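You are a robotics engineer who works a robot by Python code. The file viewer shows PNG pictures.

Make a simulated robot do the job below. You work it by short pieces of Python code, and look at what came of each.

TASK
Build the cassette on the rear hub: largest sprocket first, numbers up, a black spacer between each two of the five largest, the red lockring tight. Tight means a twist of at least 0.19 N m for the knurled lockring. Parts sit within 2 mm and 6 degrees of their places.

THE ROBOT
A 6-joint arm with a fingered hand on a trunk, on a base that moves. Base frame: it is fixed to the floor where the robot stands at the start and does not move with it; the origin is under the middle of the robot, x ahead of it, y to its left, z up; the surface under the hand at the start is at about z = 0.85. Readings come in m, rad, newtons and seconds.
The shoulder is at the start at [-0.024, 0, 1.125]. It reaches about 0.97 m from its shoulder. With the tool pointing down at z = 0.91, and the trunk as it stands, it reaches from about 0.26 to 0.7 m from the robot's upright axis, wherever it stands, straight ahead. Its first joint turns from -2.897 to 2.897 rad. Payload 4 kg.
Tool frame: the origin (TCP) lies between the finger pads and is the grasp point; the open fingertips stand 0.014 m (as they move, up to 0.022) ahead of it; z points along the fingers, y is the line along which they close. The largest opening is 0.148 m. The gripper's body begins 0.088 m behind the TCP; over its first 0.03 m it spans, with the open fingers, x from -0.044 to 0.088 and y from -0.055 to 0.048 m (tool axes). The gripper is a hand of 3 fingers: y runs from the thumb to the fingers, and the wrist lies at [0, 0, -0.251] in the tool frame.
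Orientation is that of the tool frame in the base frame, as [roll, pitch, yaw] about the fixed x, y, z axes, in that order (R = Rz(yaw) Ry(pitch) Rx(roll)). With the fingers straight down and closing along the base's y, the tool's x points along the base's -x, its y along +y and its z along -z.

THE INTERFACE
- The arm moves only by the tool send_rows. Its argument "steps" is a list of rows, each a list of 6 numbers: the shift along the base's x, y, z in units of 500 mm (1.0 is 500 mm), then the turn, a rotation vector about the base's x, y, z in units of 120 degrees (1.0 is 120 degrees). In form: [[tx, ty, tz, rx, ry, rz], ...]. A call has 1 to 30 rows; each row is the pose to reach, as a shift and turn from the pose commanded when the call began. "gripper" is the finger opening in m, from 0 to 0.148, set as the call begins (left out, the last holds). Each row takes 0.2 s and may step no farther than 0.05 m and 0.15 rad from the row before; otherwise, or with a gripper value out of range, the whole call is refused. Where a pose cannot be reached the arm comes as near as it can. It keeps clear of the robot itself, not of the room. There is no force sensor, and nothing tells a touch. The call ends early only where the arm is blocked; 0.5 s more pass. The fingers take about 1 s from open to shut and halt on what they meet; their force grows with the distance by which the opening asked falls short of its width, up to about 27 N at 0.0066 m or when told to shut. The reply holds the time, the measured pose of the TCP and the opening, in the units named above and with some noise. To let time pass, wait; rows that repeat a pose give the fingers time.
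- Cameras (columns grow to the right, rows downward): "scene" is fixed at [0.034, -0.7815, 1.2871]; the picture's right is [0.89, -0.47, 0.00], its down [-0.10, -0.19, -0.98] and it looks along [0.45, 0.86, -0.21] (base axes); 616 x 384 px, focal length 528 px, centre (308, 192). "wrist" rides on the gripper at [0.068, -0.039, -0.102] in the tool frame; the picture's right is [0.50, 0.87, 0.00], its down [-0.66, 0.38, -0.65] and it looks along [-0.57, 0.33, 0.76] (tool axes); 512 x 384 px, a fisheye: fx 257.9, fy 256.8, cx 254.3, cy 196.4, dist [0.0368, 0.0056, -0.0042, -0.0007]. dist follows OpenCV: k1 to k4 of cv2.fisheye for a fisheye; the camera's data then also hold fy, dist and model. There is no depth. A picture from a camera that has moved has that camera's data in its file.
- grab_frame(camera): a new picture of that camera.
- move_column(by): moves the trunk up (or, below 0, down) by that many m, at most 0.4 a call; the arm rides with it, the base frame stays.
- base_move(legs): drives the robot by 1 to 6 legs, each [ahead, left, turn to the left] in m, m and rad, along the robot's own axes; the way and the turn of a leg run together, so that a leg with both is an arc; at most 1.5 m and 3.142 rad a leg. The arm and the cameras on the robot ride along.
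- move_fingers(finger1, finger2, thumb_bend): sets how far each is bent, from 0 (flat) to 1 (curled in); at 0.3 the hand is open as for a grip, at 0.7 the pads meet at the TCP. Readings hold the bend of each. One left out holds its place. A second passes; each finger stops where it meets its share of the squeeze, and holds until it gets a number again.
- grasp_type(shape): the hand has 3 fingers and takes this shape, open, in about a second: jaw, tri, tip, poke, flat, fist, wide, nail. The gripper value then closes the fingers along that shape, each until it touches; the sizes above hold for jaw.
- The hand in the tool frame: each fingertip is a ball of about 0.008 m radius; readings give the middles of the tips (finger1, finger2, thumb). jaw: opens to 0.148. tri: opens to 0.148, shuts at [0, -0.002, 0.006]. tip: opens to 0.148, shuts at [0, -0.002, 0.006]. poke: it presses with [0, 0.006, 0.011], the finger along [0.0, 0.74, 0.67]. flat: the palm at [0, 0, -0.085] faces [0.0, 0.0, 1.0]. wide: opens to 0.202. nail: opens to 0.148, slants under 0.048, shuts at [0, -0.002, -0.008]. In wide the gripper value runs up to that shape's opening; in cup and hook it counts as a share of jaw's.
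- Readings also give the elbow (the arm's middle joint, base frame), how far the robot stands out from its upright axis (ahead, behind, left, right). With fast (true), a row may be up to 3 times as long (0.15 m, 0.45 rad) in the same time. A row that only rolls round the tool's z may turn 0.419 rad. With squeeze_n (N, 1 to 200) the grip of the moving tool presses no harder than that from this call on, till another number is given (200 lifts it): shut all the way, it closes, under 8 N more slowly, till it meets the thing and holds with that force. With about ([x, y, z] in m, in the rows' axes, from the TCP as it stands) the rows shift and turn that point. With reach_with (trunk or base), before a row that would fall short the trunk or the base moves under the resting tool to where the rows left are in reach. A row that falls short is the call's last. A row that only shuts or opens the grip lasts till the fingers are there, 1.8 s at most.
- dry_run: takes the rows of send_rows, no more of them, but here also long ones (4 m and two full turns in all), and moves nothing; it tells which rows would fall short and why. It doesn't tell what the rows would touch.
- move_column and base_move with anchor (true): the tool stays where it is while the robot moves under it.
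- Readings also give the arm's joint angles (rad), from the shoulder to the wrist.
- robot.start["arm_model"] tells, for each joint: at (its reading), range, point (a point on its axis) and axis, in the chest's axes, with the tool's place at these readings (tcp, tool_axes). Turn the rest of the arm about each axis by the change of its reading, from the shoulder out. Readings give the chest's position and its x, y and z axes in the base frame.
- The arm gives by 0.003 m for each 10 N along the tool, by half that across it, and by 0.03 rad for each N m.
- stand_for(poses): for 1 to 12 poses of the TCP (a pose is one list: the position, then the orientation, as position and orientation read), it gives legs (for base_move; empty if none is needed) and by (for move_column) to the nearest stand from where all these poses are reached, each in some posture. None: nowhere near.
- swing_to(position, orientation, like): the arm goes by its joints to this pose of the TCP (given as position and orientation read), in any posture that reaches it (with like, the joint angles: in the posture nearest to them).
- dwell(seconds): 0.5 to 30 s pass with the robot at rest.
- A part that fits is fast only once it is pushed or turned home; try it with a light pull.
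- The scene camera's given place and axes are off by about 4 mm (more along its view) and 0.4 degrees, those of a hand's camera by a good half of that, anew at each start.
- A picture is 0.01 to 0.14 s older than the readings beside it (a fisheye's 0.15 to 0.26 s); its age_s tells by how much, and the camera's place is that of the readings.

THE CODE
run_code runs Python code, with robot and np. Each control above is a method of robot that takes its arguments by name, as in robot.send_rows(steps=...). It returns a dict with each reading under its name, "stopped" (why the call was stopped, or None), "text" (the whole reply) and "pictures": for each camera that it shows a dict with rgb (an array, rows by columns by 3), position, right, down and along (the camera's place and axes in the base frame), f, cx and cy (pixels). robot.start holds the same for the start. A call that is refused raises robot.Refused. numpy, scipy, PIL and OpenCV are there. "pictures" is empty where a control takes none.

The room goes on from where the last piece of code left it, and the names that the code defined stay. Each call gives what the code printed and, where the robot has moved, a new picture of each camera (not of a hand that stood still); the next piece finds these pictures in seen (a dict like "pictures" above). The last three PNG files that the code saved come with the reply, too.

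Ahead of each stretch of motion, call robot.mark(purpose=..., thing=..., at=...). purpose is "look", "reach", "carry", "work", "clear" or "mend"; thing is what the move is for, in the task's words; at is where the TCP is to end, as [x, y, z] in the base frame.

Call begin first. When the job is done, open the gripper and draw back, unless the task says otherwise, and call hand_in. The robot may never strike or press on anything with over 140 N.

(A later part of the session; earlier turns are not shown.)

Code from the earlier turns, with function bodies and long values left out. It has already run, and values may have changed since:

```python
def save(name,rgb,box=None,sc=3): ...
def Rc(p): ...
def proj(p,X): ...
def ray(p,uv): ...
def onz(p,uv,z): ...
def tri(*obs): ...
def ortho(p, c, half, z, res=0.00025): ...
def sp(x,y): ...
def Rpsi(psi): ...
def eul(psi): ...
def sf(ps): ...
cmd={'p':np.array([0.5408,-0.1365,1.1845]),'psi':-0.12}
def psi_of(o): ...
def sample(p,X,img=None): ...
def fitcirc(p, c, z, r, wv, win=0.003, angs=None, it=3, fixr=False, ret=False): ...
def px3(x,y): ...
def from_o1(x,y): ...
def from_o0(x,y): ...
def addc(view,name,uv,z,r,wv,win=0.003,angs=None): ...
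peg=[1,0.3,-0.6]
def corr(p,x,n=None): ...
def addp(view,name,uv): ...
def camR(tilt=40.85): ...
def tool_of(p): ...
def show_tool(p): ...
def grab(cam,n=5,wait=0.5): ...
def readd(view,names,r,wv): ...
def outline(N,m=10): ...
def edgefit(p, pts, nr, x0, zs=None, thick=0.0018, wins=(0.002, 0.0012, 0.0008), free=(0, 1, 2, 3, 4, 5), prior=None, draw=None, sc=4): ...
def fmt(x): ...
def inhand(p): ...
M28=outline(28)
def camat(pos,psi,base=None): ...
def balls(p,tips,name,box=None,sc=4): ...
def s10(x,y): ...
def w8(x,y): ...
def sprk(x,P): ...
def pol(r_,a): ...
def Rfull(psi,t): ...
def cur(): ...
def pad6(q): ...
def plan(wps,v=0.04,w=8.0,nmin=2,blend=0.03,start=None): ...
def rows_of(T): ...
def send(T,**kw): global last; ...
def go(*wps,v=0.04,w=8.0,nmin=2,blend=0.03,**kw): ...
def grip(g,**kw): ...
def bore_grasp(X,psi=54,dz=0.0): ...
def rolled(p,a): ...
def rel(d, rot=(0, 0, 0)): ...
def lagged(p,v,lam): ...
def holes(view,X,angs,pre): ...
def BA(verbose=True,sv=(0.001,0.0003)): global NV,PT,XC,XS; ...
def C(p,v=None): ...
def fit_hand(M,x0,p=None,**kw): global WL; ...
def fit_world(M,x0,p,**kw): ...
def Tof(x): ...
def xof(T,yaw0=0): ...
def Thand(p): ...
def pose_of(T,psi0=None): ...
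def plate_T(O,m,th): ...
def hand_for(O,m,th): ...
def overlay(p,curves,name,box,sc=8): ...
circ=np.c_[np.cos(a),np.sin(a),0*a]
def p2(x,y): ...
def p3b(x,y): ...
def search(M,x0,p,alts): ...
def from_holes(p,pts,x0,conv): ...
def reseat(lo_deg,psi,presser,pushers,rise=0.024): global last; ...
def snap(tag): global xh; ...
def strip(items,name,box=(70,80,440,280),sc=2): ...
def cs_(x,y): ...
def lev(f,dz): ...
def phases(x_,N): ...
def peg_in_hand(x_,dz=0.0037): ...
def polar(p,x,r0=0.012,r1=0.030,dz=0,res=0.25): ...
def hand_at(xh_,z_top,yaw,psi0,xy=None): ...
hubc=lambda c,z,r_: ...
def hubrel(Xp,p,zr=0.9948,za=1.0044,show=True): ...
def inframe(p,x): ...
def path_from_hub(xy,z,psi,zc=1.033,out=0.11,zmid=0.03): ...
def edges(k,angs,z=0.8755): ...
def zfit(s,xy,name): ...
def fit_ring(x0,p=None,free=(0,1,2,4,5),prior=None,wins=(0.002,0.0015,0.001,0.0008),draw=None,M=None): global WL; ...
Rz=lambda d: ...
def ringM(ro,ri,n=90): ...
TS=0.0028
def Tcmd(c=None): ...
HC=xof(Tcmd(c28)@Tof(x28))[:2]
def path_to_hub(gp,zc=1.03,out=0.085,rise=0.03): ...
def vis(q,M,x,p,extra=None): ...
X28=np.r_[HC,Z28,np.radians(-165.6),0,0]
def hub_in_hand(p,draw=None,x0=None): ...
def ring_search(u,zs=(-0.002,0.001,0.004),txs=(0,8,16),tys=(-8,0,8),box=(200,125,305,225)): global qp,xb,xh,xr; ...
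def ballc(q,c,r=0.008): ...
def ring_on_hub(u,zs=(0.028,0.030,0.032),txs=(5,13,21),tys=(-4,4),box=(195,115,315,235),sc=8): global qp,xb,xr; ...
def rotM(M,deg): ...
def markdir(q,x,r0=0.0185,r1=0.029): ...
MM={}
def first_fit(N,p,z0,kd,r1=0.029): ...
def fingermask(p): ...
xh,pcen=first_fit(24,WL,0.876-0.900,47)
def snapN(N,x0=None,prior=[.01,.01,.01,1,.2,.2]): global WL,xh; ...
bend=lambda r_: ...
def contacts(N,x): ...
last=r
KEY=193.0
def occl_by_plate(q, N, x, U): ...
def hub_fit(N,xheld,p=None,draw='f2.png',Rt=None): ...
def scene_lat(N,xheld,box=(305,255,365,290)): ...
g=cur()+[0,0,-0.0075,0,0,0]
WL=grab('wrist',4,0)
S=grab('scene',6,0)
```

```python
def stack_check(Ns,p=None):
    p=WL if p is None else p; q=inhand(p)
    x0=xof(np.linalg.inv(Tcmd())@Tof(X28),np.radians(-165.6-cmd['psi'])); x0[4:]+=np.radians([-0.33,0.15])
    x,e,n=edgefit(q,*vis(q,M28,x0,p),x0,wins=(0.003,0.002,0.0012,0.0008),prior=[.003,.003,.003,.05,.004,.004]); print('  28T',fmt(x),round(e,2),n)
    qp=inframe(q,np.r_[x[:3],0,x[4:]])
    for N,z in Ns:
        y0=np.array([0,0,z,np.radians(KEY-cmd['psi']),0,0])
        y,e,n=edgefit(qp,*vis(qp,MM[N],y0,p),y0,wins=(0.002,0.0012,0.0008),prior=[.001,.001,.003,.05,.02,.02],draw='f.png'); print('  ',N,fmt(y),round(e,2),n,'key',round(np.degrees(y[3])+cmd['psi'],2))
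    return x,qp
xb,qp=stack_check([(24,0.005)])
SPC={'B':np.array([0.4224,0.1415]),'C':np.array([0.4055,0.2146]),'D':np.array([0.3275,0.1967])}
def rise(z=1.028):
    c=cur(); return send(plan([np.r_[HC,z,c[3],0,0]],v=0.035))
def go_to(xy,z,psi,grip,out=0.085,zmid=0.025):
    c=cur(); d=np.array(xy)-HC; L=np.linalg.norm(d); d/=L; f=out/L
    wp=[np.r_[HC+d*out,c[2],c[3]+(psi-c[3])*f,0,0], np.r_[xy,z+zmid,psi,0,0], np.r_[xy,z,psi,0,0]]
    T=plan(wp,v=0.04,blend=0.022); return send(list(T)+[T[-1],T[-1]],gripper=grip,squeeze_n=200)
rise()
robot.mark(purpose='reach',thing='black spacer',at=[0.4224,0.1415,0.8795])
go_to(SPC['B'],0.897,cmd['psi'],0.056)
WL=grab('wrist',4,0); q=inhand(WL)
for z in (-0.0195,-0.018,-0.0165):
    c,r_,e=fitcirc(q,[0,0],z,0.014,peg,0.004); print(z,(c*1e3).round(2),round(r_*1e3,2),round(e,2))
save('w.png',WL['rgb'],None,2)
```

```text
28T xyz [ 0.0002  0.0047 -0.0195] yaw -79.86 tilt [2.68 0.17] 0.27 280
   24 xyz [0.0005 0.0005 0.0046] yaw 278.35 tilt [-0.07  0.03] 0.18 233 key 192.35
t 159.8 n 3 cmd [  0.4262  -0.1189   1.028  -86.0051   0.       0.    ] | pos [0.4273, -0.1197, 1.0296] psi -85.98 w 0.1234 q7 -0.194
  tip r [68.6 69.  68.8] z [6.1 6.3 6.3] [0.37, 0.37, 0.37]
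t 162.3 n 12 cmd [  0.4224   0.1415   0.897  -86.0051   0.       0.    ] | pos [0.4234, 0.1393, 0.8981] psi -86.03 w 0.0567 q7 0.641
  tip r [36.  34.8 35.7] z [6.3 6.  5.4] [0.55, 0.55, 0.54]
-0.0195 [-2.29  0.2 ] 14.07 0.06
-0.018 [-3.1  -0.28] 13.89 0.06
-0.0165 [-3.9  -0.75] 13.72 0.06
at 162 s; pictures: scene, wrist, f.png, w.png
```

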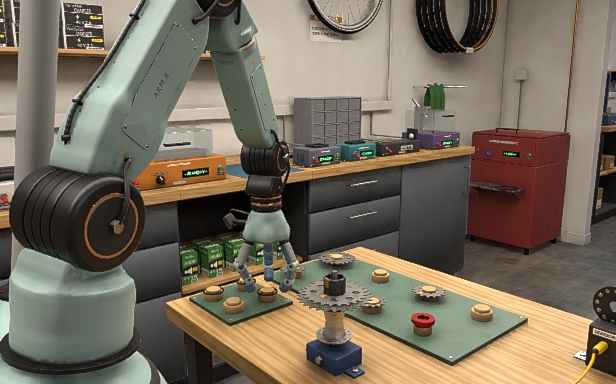

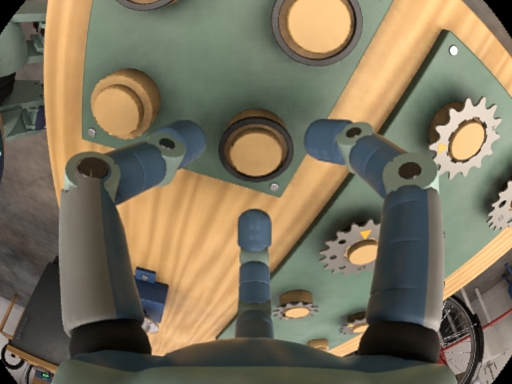

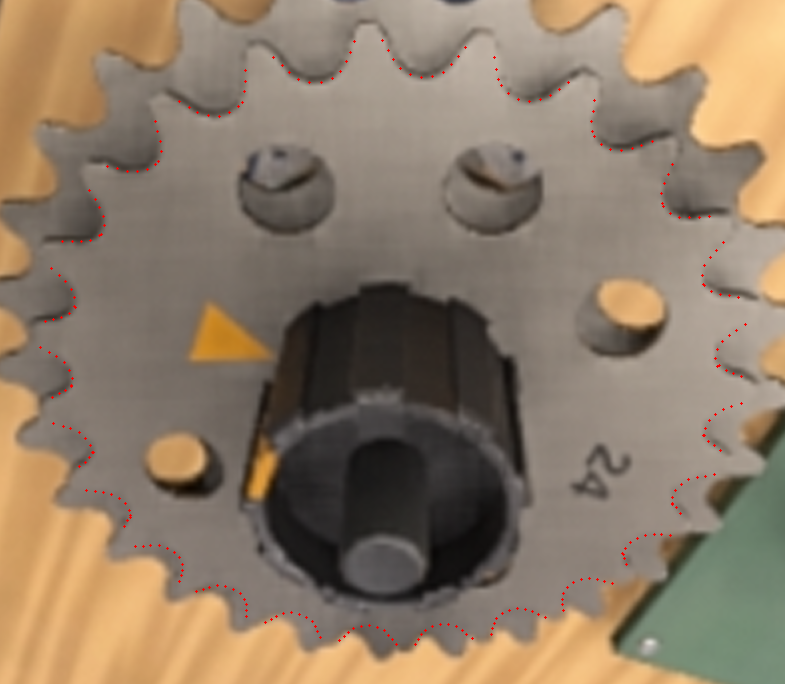

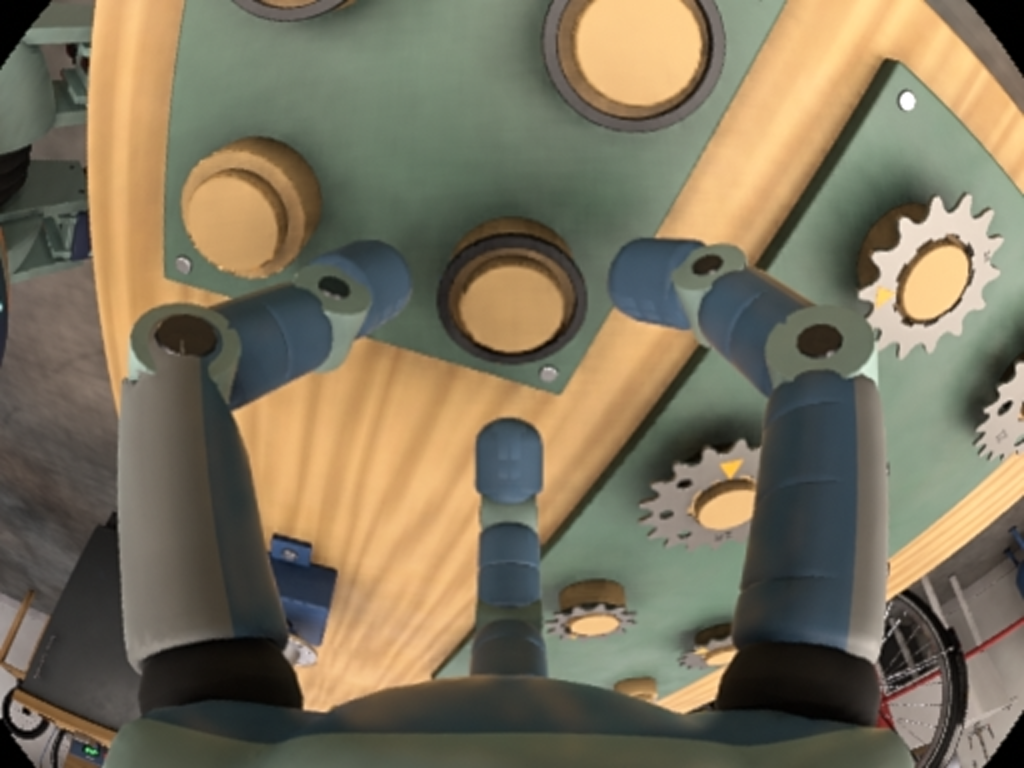

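```python
RO=0.02075; RI=0.0176; MS=ringM(RO,RI); MF=(np.r_[circ[:-1,:2]*RO,circ[:-1,:2]*RI],np.r_[circ[:-1,:2],-circ[:-1,:2]])
def peg_meas(z0):
    q=inhand(WL); z=z0; c=np.zeros(2)
    for i in range(3):
        c,r_,e=fitcirc(q,c,z,0.014,peg,0.004 if i==0 else 0.002); z+= (r_-0.01398)/0.125*(1 if i<2 else 0)
    print('  peg in hand',(c*1e3).round(2),'z',round(z*1e3,2),round(r_*1e3,2),round(e,2)); return np.r_[c,z]
pg=peg_meas(-0.0185)
w1=(Thand(WL)@np.r_[pg,1])[:3]; w2=np.array(last['position'])+Rz(cmd['psi'])@pg; w3=(Tcmd()@np.r_[pg,1])[:3]; print(w1,w2,w3)
xy=(w1[:2]+w2[:2]+w3[:2]+SPC['B'])/4
g=np.r_[xy,0.8793,cmd['psi'],0,0]
send([g+[0,0,dz,0,0,0] for dz in (0.012,0.005,0.001,0,0)],squeeze_n=4)
WL=grab('wrist',4,0); pg=peg_meas(-0.0005)
```

```text
peg in hand [-2.68 -0.03] z -18.76 13.98 0.06
[0.42280765 0.14224165 0.87861909] [0.42317878 0.14197605 0.87933512] [0.42217878 0.14417605 0.87823512]
t 163.4 n 5 cmd [  0.4226   0.1425   0.8793 -86.0051   0.       0.    ] | pos [0.4229, 0.1413, 0.8802] psi -86.03 w 0.0567 q7 0.654
  tip r [36.  34.8 35.7] z [6.3 6.  5.4] [0.55, 0.55, 0.54]
  peg in hand [-1.21 -0.51] z -0.44 13.98 0.12
at 163 s; pictures: scene, wrist
```

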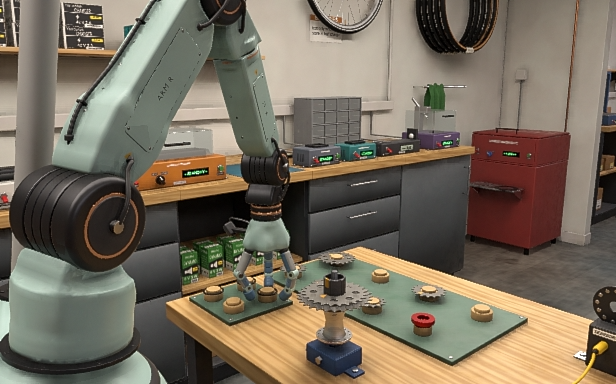

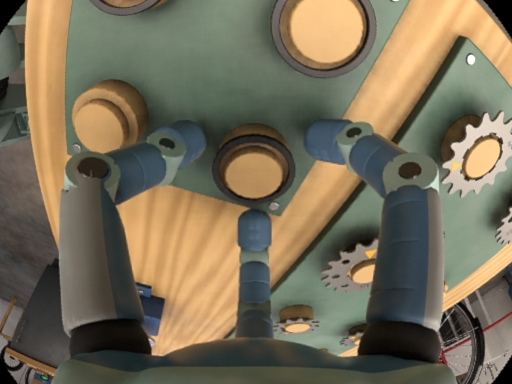

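```python
g=rel([-0.0009,-0.0004,-0.0019]); send([g,g])
r=robot.move_fingers(finger1=bend(26.6),finger2=bend(26.6),thumb_bend=bend(26.8)); last=r; print(r['t'],r['fingertips'],r['bend'],r['width'])
xh=fit_ring([0,0,-0.001,0,0,0],draw='f.png',wins=(0.003,0.002,0.0015,0.001),prior=[.01,.01,.003,1,.1,.1]); pg=peg_meas(0.0015)
save('w.png',WL['rgb'],(170,100,340,260),6)
```

```text
t 163.9 n 2 cmd [  0.4222   0.1433   0.8774 -86.0051   0.       0.    ] | pos [0.4227, 0.1427, 0.8776] psi -86.03 w 0.0567 q7 0.661
  tip r [36.  34.8 35.7] z [6.3 6.  5.4] [0.55, 0.55, 0.54]
165.2 [[0.0253, 0.0141, 0.0054], [-0.0252, 0.0149, 0.0062], [0.0001, -0.0277, 0.0064]] [0.59, 0.59, 0.6] 0.0336
  ring in hand xyz [ 0.0001  0.0003 -0.0007] yaw 0.00 tilt [ 0.76 -1.75] 0.29 136
  peg in hand [0.7 0.7] z 1.62 13.98 0.1
at 165 s; pictures: scene, wrist, f.png, w.png
```

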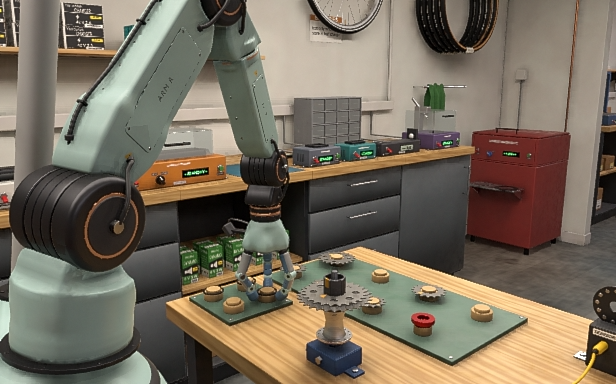

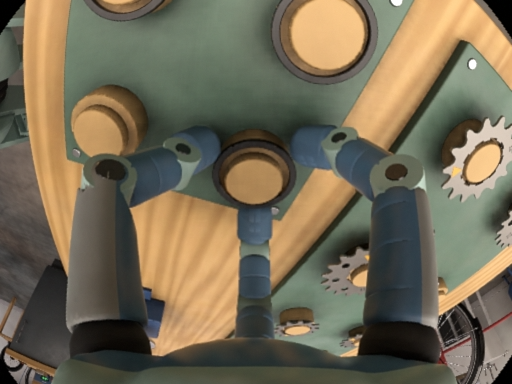

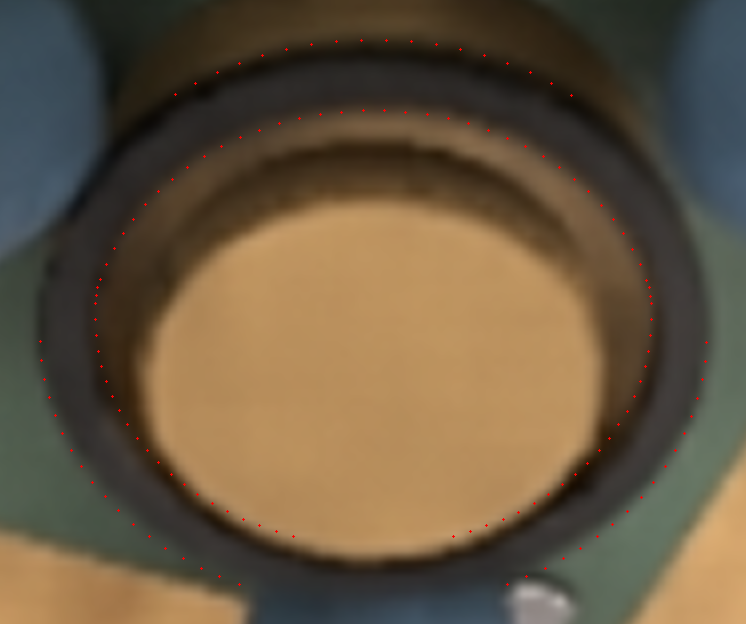

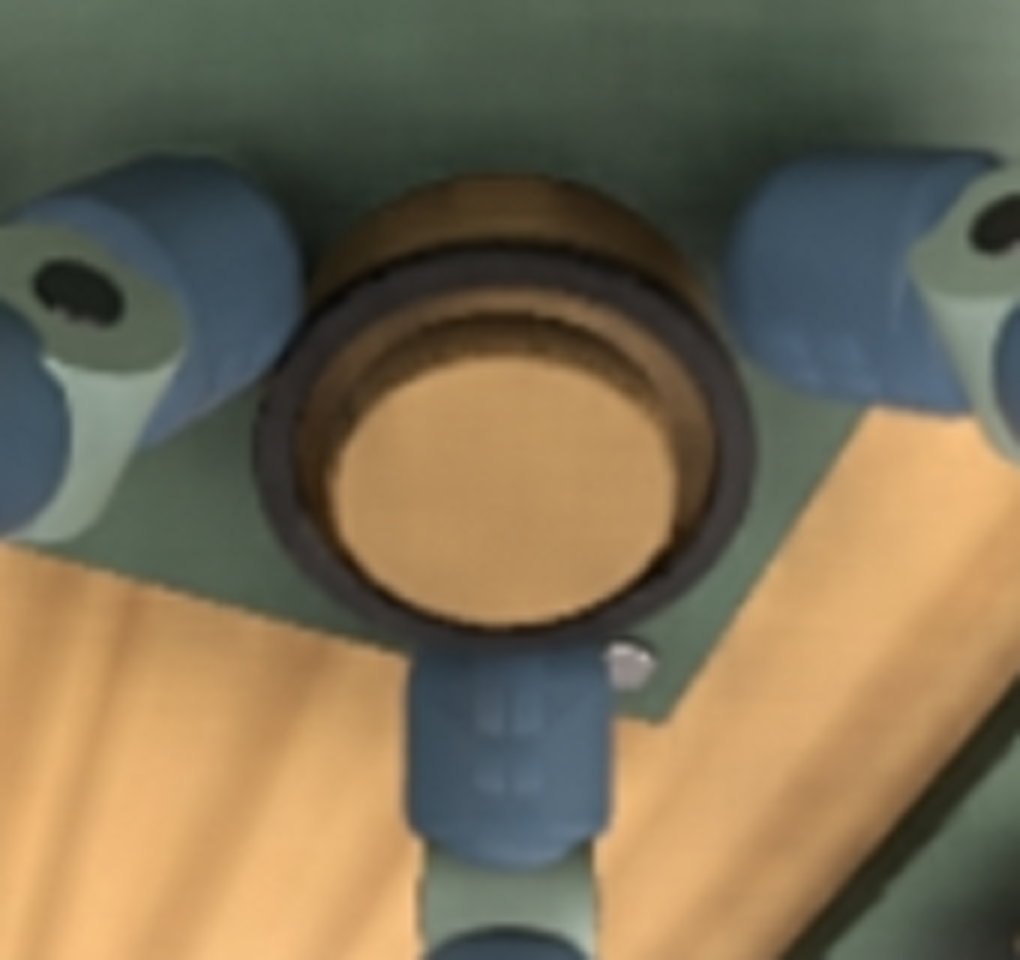

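```python
g=cur()
robot.mark(purpose='carry',thing='black spacer',at=[0.4262,-0.1187,0.997])
send([g,g,g+[0,0,0.0005,0,0,0]])
xh=fit_ring(xh,draw='f.png',wins=(0.002,0.0015,0.001),prior=[.01,.01,.003,1,.1,.1]); pg=peg_meas(0.0015)
save('w.png',WL['rgb'],(170,100,340,260),6)
```

```text
t 166.2 n 3 cmd [  0.4222   0.1433   0.8779 -86.0051   0.       0.    ] | pos [0.4228, 0.1419, 0.8789] psi -85.92 w 0.0336 q7 0.656
  tip r [29.  29.3 27.7] z [5.4 6.2 6.4] [0.59, 0.59, 0.6]
  ring in hand xyz [-0.0003  0.0002 -0.0007] yaw 0.00 tilt [ 0.73 -2.67] 0.26 136
  peg in hand [0.69 0.69] z 1.61 13.98 0.09
at 166 s; pictures: scene, wrist, f.png, w.png
```

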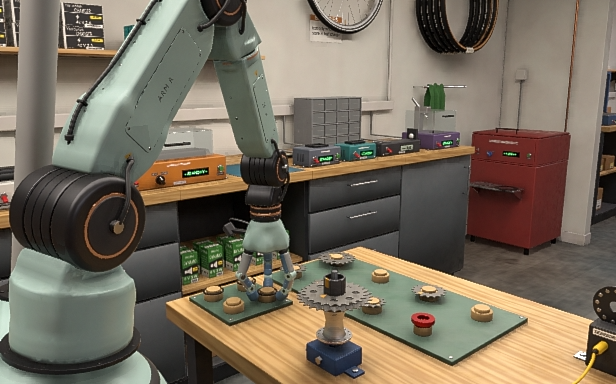

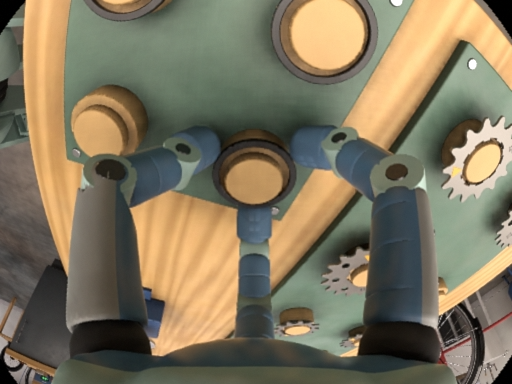

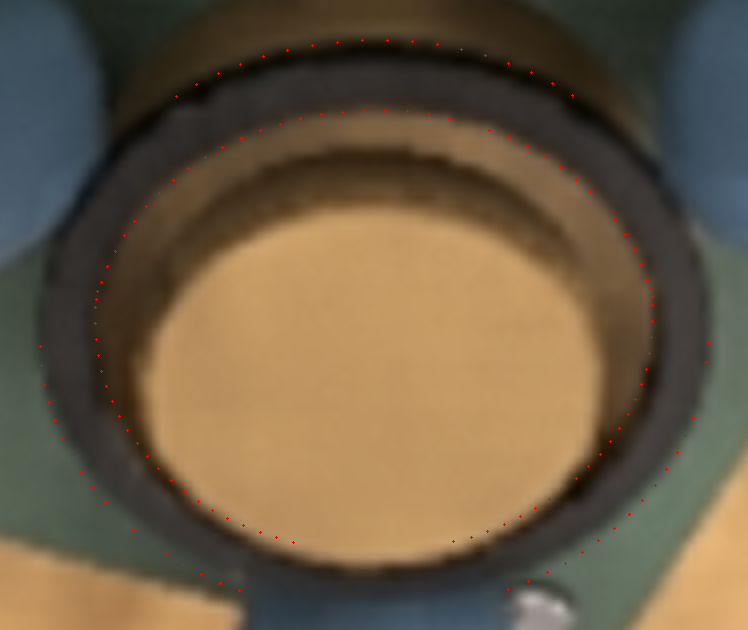

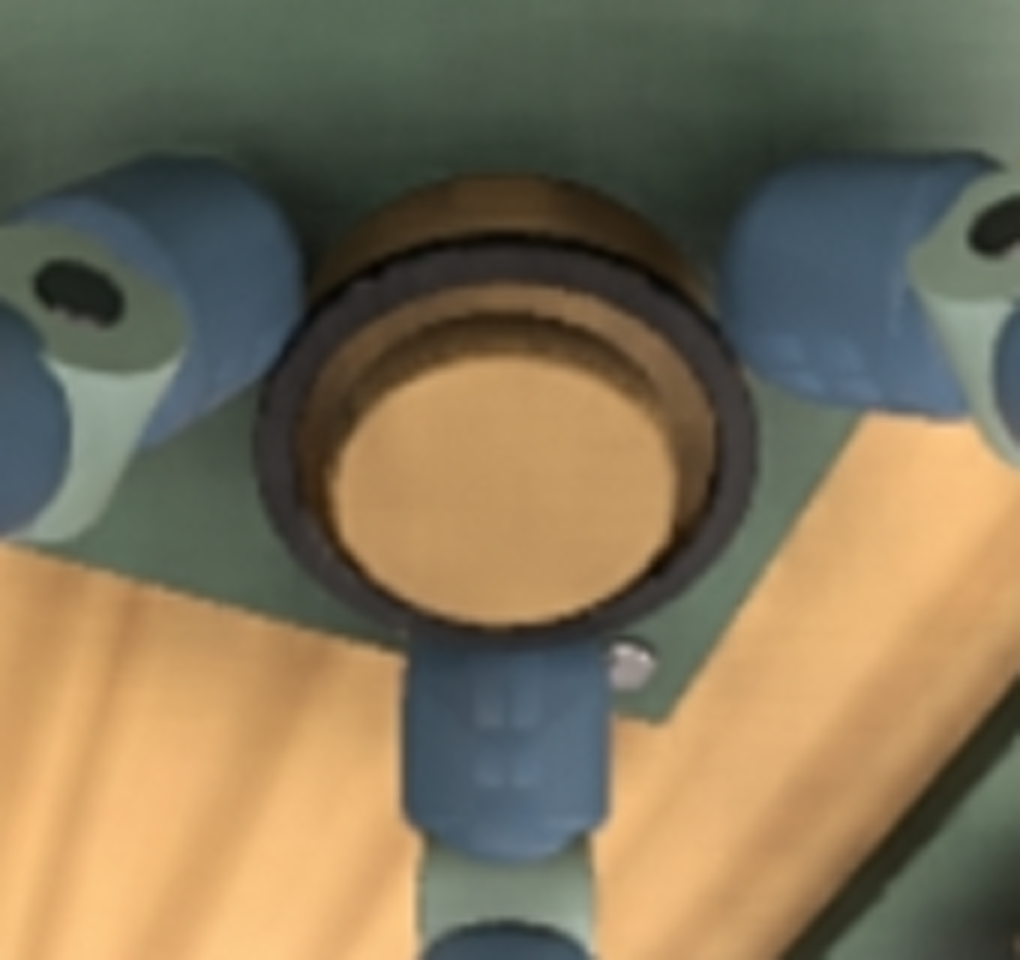

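```python
g=cur()
send([g+[0,0,z,0,0,0] for z in (0.0015,0.004,0.008,0.012,0.012)])
xh=fit_ring(xh,draw='f.png',wins=(0.002,0.0015,0.001),prior=[.01,.01,.003,1,.1,.1])
save('w.png',WL['rgb'],(170,100,340,260),6)
```

```text
t 167.3 n 5 cmd [  0.4222   0.1433   0.8899 -86.0051   0.       0.    ] | pos [0.4227, 0.1418, 0.8903] psi -85.92 w 0.0336 q7 0.651
  tip r [29.  29.3 27.7] z [5.4 6.2 6.4] [0.59, 0.59, 0.6]
  ring in hand xyz [-0.0007 -0.     -0.0003] yaw 0.00 tilt [0.15 0.65] 0.23 135
at 167 s; pictures: scene, wrist, f.png, w.png
```

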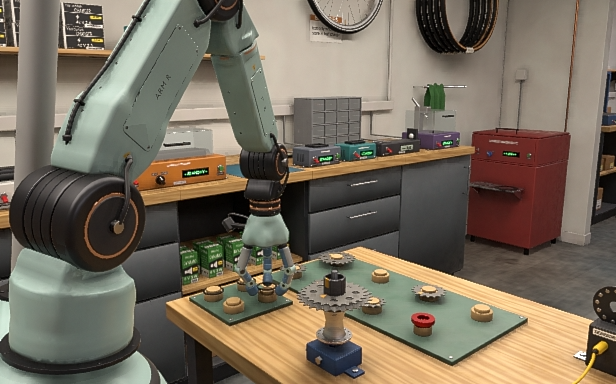

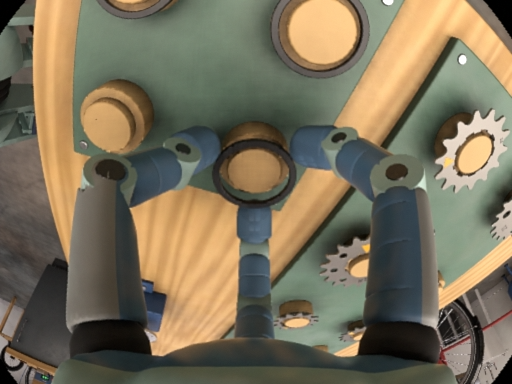

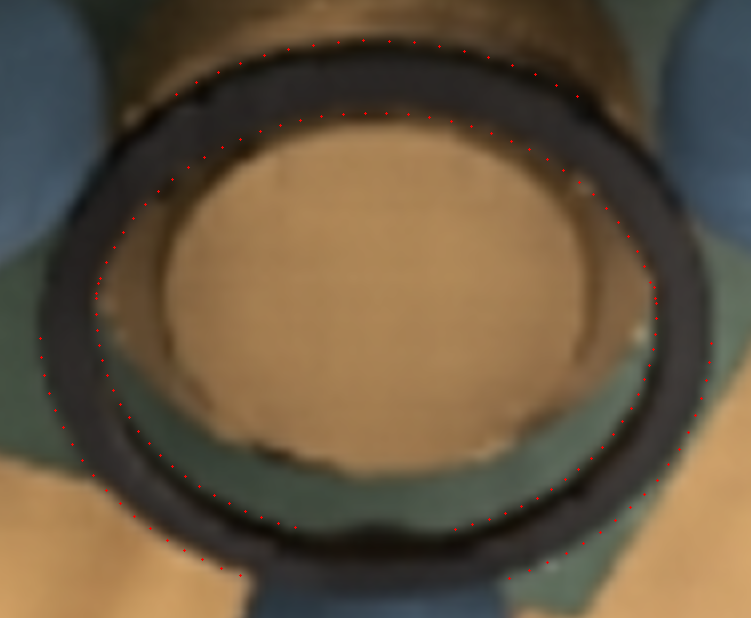

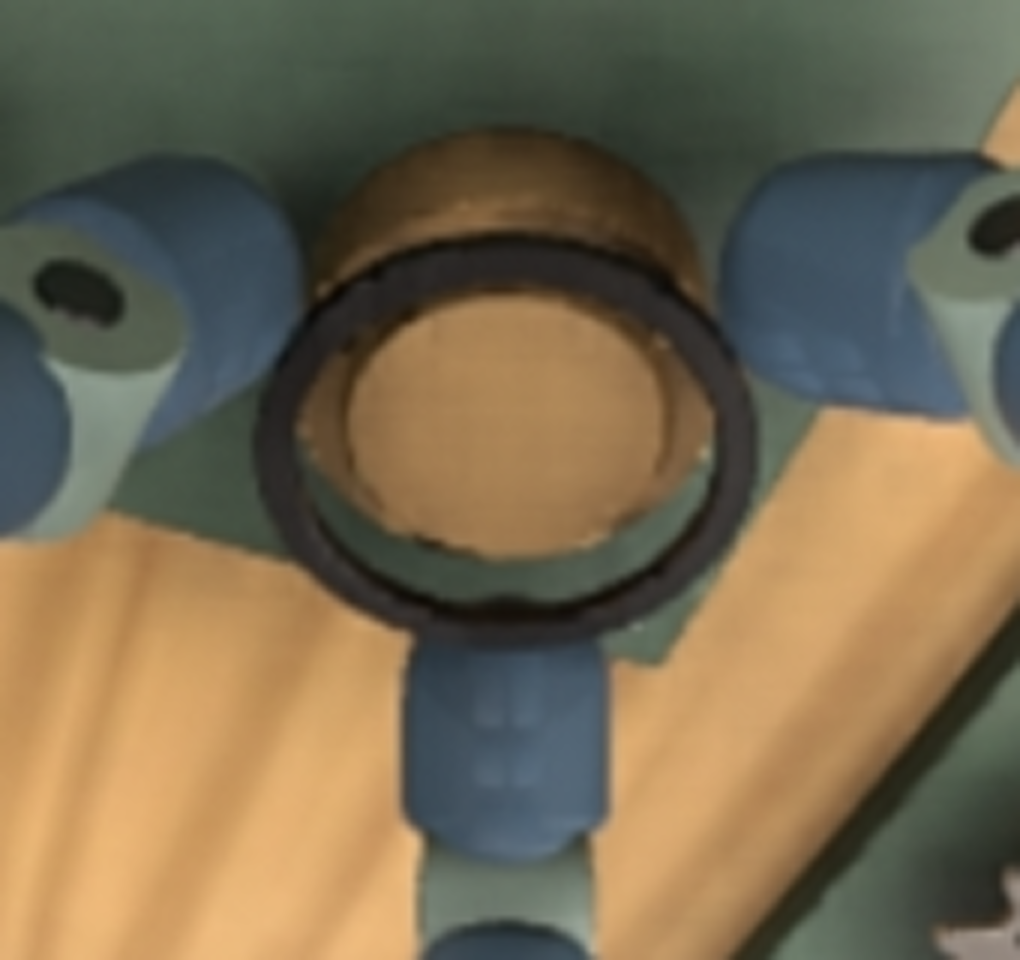

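```python
xh=np.array([0.00005,0.0004,-0.0013,0,0,0]); xh_ring=xh.copy(); W_ring=WL
HT=np.array([0.4253,-0.1186])
gp=hand_at(xh,0.9935+0.0028+0.0025,cmd['psi'],cmd['psi'],HT); print(gp)
def to_hub(gp,out=0.085,v=0.028):
    wp=path_to_hub(gp,zc=1.03,out=out,rise=0.022); wp.insert(-1,gp+[0,0,0.012,0,0,0])
    T=list(plan(wp[:-1],v=v,w=7.5,blend=0.016))+[gp+[0,0,0.005,0,0,0],gp+[0,0,0.001,0,0,0],gp,gp]
    return send(T)
robot.mark(purpose='carry',thing='black spacer',at=[float(v) for v in gp[:3]])
to_hub(gp)
WL=grab('wrist',4,0)
x=fit_ring(xh,WL,wins=(0.0012,0.0008),free=(0,1),draw='f.png')
xb,qp,xr,hc=hub_fit(0,x,draw='f2.png'); S=scene_lat(0,xh)
save('w.png',WL['rgb'],(195,120,315,230),9)
```

```text
[  0.42489749  -0.11857799   1.0001     -86.00506381   0.
   0.        ]
t 171.0 n 18 cmd [  0.4249  -0.1186   1.0001 -86.0051   0.       0.    ] | pos [0.426, -0.1184, 1.0005] psi -86.03 w 0.0339 q7 -0.19
  tip r [29.  29.3 27.7] z [5.4 6.2 6.4] [0.59, 0.59, 0.6]
  ring in hand xyz [ 0.0002  0.0006 -0.0013] yaw 0.00 tilt [0. 0.] 0.28 133
  28T xyz [-0.0004 -0.0002 -0.0372] yaw -79.82 tilt [-0.09  0.2 ] 0.26 233 | dz vs cmd -1.02 dxy [-0.86 -1.47]
  rim [-0.5  -0.14] 0.12 axle [-0.24  0.11] 4.55 0.08
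  part-hub [0.83 0.78] top over rim 6.32 tilt [ 0.09 -0.2 ] key off 81.22
at 171 s; pictures: scene, wrist, f2.png, s.png, w.png
```

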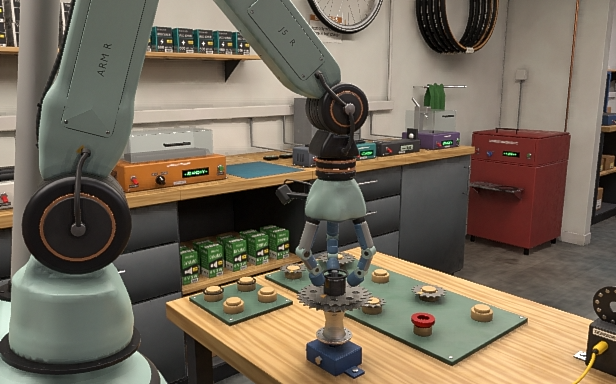

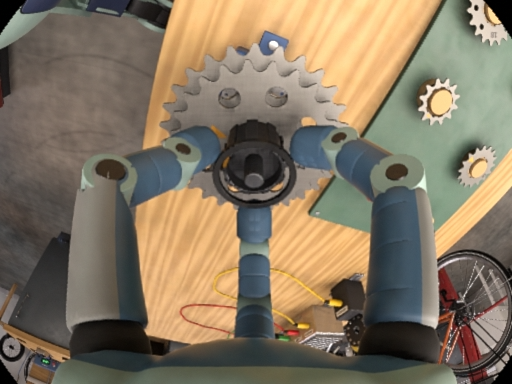

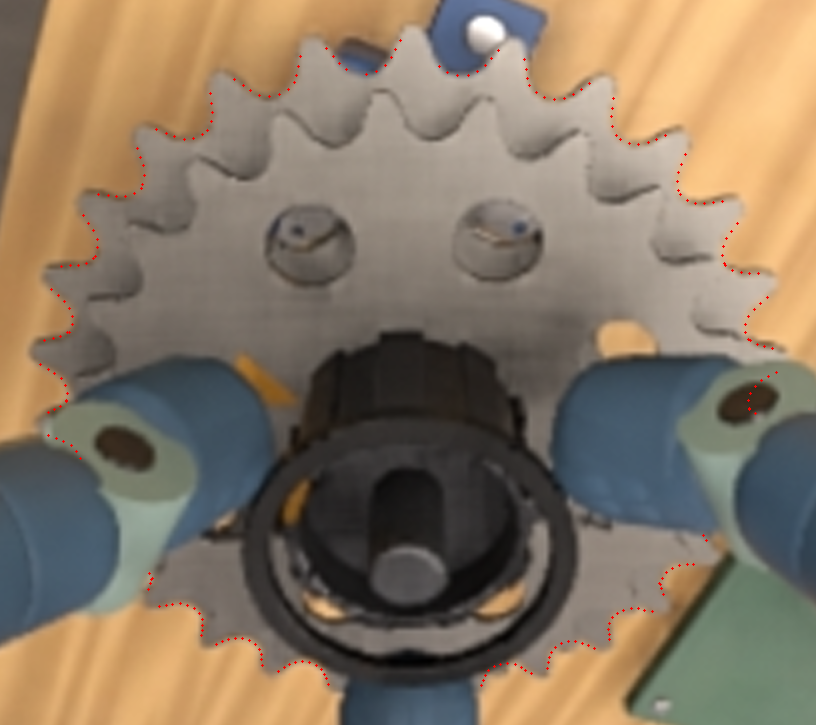

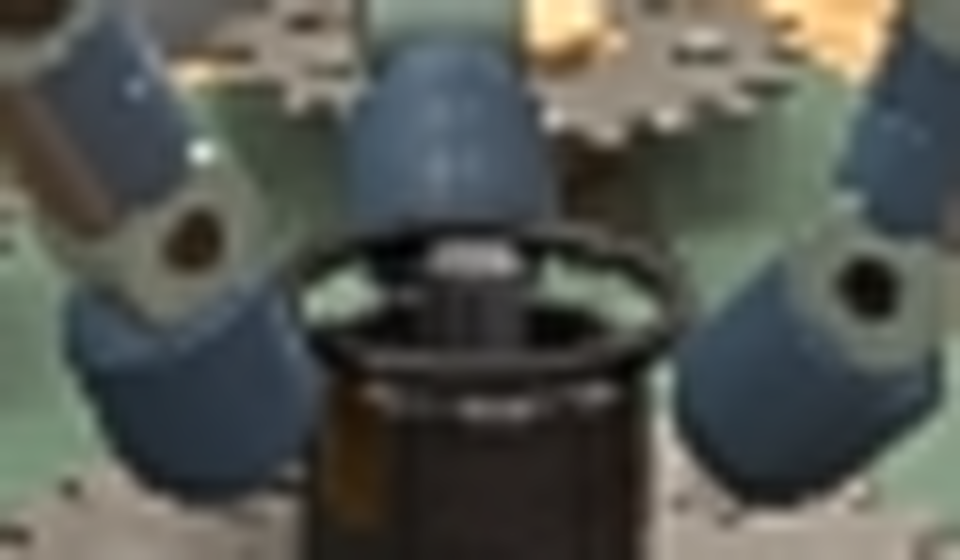

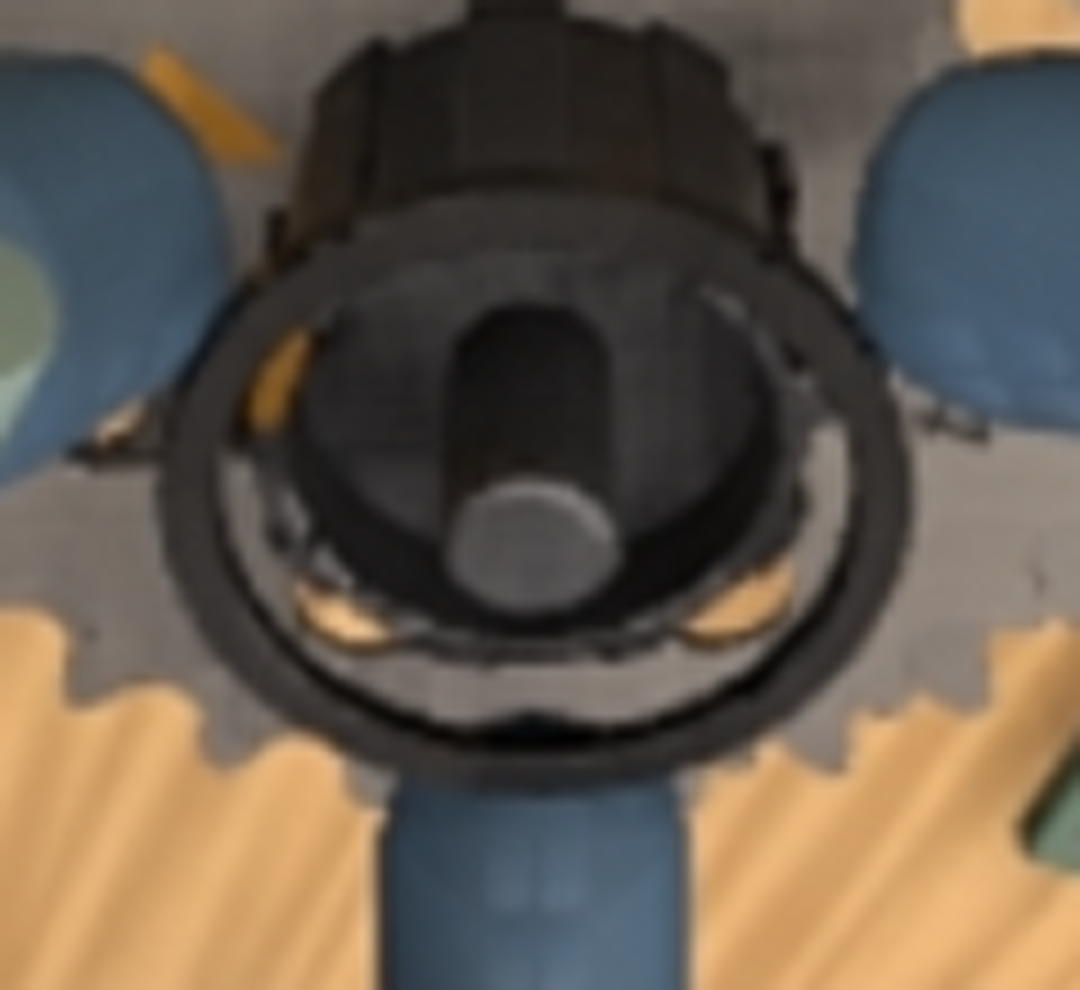

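```python
def ring_look():
    global WL,xb,qp,xr,hc,S
    WL=grab('wrist',4,0)
    x=fit_ring(xh,WL,wins=(0.0012,0.0008),free=(0,1))
    xb,qp,xr,hc=hub_fit(0,x,draw=None); S=scene_lat(0,xh)
    save('w.png',WL['rgb'],(195,120,315,230),9)
g=rel([-0.00065,-0.0006,-0.0025]); send([g,g,g]); ring_look()
```

```text
t 171.8 n 3 cmd [  0.4243  -0.118    0.9976 -86.0051   0.       0.    ] | pos [0.425, -0.1181, 0.9992] psi -86.03 w 0.0339 q7 -0.19
  tip r [29.  29.3 27.7] z [5.4 6.2 6.4] [0.59, 0.59, 0.6]
  ring in hand xyz [ 0.0003  0.0007 -0.0013] yaw 0.00 tilt [0. 0.] 0.4 136
  28T xyz [-0.0001  0.0006 -0.0331] yaw -79.77 tilt [0.17 0.27] 0.31 236 | dz vs cmd 0.63 dxy [-1.25 -1.29]
  rim [-0.58 -0.09] 0.13 axle [-0.33  0.27] 4.55 0.07
  part-hub [0.78 0.14] top over rim 2.17 tilt [-0.17 -0.27] key off 81.17
at 172 s; pictures: scene, wrist, s.png, w.png
```

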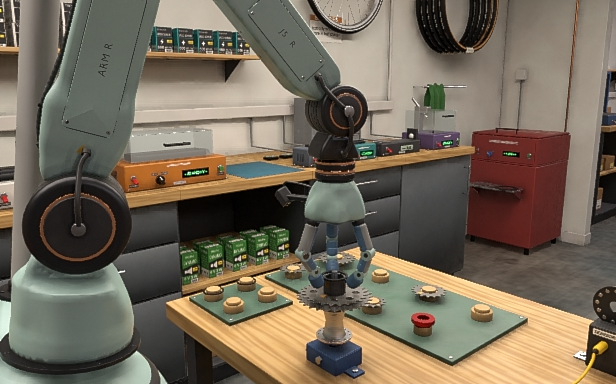

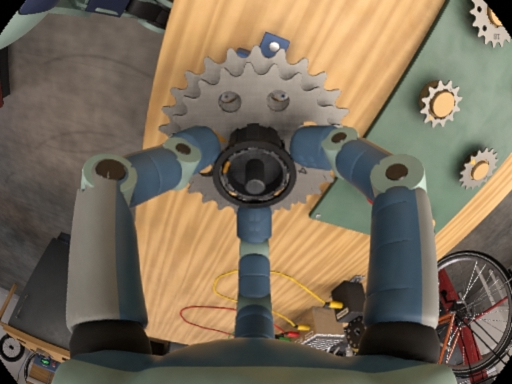

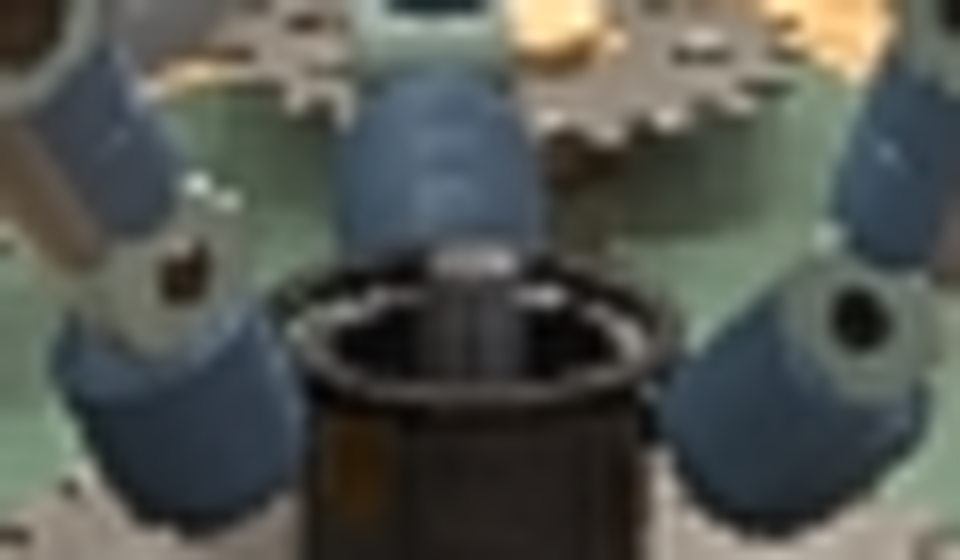

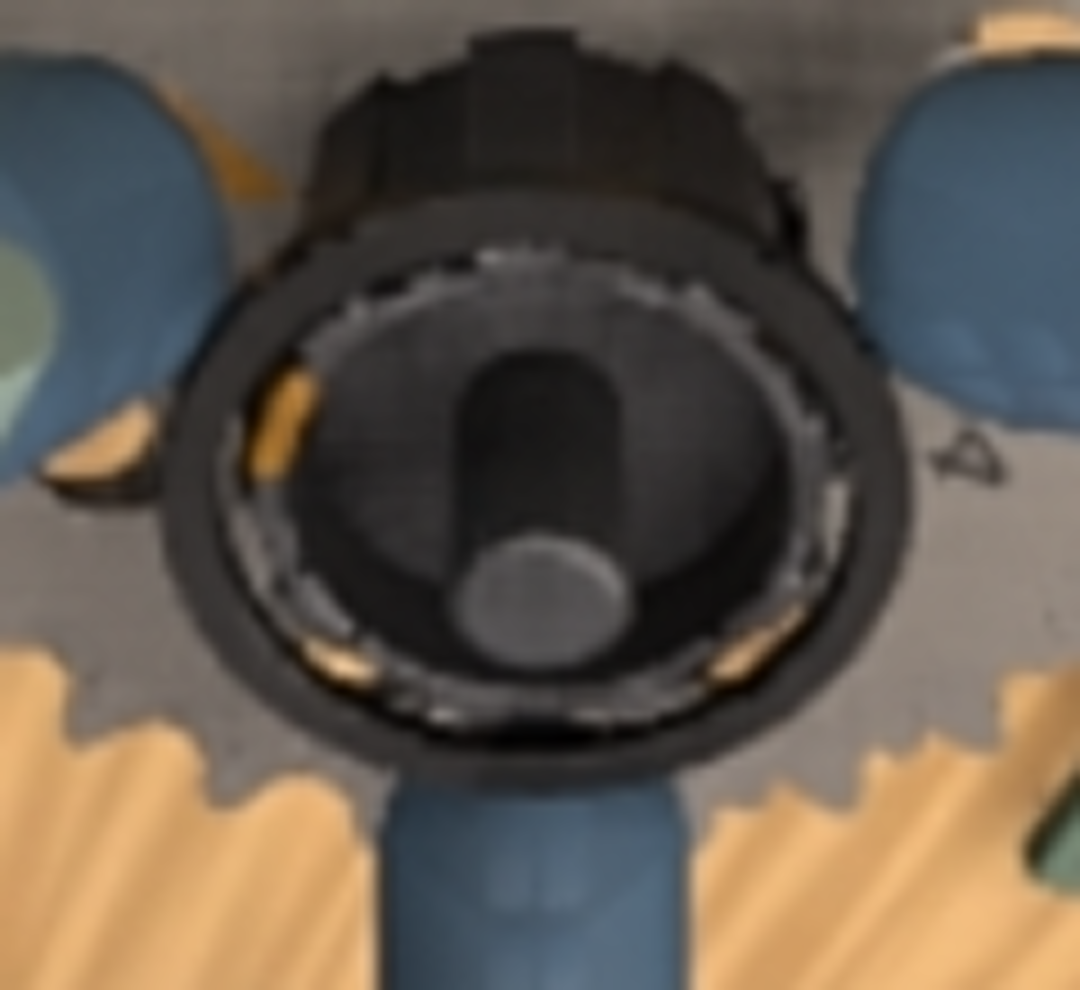

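```python
g=rel([-0.0003,0.00005,0])
send([g+[0,0,-z,0,0,0] for z in (0.0005,0.0013,0.0022,0.0032,0.0042,0.0042)]); ring_look()
```

```text
t 173.1 n 6 cmd [  0.4243  -0.1177   0.9934 -86.0051   0.       0.    ] | pos [0.424, -0.118, 0.993] psi -86.03 w 0.0339 q7 -0.187
  tip r [29.  29.3 27.7] z [5.4 6.2 6.4] [0.59, 0.59, 0.6]
  ring in hand xyz [-0.0004  0.0004 -0.0013] yaw 0.00 tilt [0. 0.] 0.54 128
  28T xyz [ 0.0003  0.0002 -0.0295] yaw -79.80 tilt [-0.11  0.2 ] 0.28 223 | dz vs cmd 0.03 dxy [-1.09 -1.59]
  rim [-0.38  0.07] 0.1 axle [-0.17  0.16] 4.62 0.07
  part-hub [-0.6  -0.03] top over rim -1.44 tilt [ 0.11 -0.2 ] key off 81.2
at 173 s; pictures: scene, wrist, s.png, w.png
```

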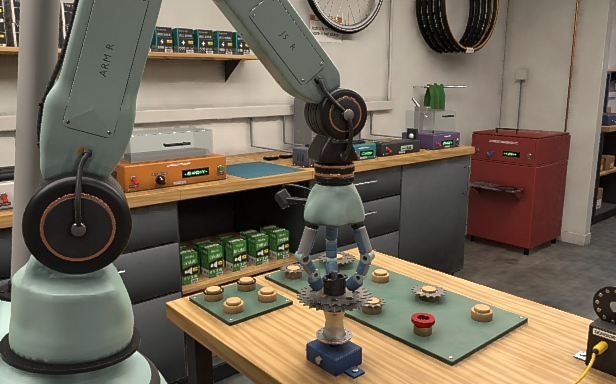

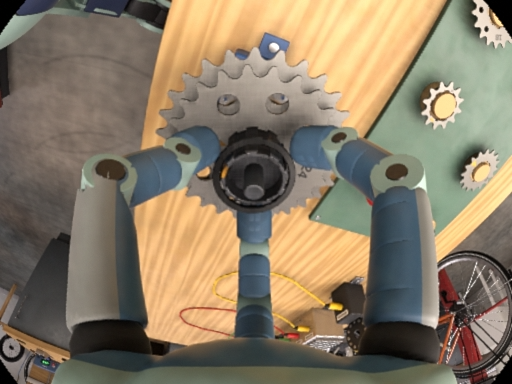

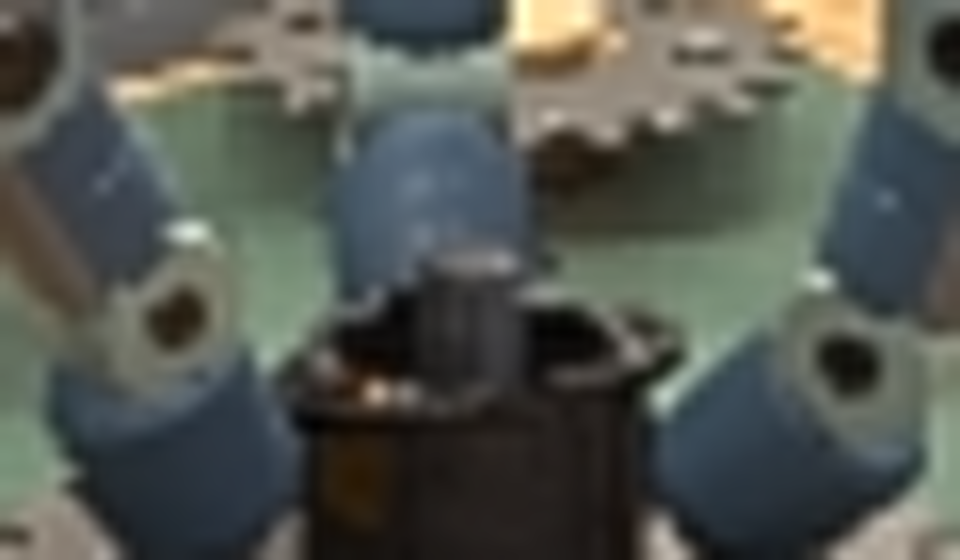

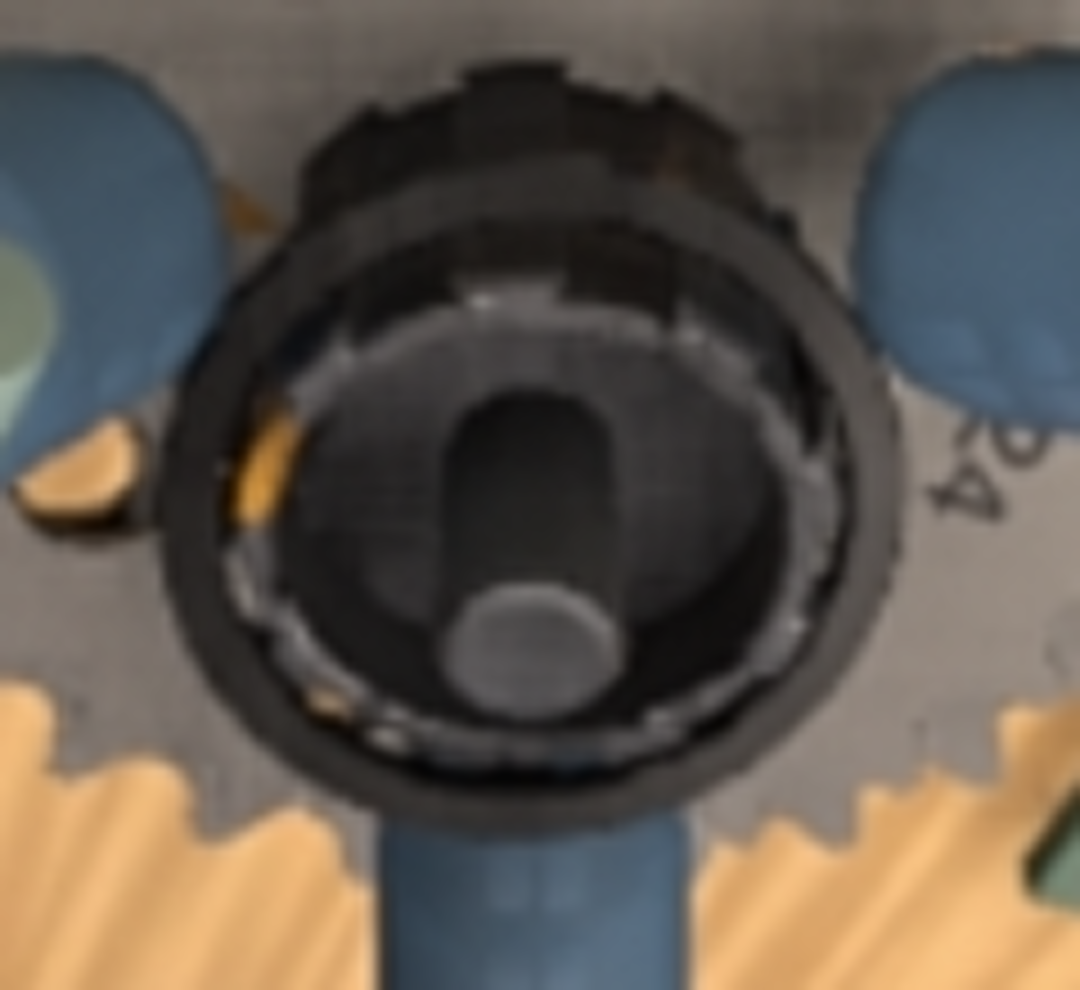

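```python
def ring_on_hub(u,zs=(0.028,0.030,0.032),tl=((0,0),(4,-8),(-4,8),(8,4),(-8,-4),(6,-12)),box=(195,115,315,235),sc=8):
    global xr
    best=[]
    for z in zs:
      for tx,ty in tl:
            x0=np.array([0,0,z,0,np.radians(tx),np.radians(ty)]); x0[:3]=onz(qp,np.array(u,float),z)
            x,e,n=edgefit(qp,*vis(qp,MF,x0,WL),x0,thick=TS,wins=(0.002,0.0015,0.001),free=(0,1,2,4,5)); best.append((e,n,x))
    best.sort(key=lambda b:b[0])
    for b in best[:4]: print(round(b[0],2),b[1],fmt(b[2]))
    xr=best[0][2]
    tips=np.array(last['fingertips'])*[-1,1,-1]
    Tb=np.linalg.inv(Tof(np.r_[xb[:3],0,xb[4:]])); tp=tips@Tb[:3,:3].T+Tb[:3,3]; print('tips rel rim',((tp-[0,0,0.0297])*1e3).round(1).tolist())
    overlay(qp,[(sprk(xr,circ*RO),(255,0,0)),(sprk(xr,circ*RI),(255,0,0)),(circ*0.0172+[hc[0],hc[1],0.0297],(0,255,0))],'o.png',np.array(box),sc)
    for a in range(30,390,60):
        P=(sprk(xr,np.array(pol(RI,a))-[0,0,TS])-[hc[0],hc[1],0.0297])*1e3; print(a,P.round(1),round(np.linalg.norm(P[:2]),1))
ring_on_hub([254,177])
```

```text
0.24 154 xyz [-0.0013 -0.0001  0.0288] yaw 0.00 tilt [  1.45 -13.8 ]
0.24 153 xyz [-0.0013 -0.0001  0.0288] yaw 0.00 tilt [  1.41 -13.78]
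0.24 153 xyz [-0.0013 -0.0001  0.0288] yaw 0.00 tilt [  1.4  -13.79]
0.24 153 xyz [-0.0013 -0.0001  0.0288] yaw 0.00 tilt [  1.4  -13.79]
tips rel rim [[-25.7, 13.8, -5.7], [24.8, 14.6, -6.3], [-0.5, -28.0, -6.7]]
30 [14.4  8.6  0.3] 16.8
90 [-0.4 17.4 -3.2] 17.4
150 [-15.2   8.7  -7. ] 17.5
210 [-15.1  -8.9  -7.5] 17.6
270 [ -0.3 -17.8  -4. ] 17.8
330 [14.5 -9.  -0.2] 17.1
at 173 s; pictures: o.png
```

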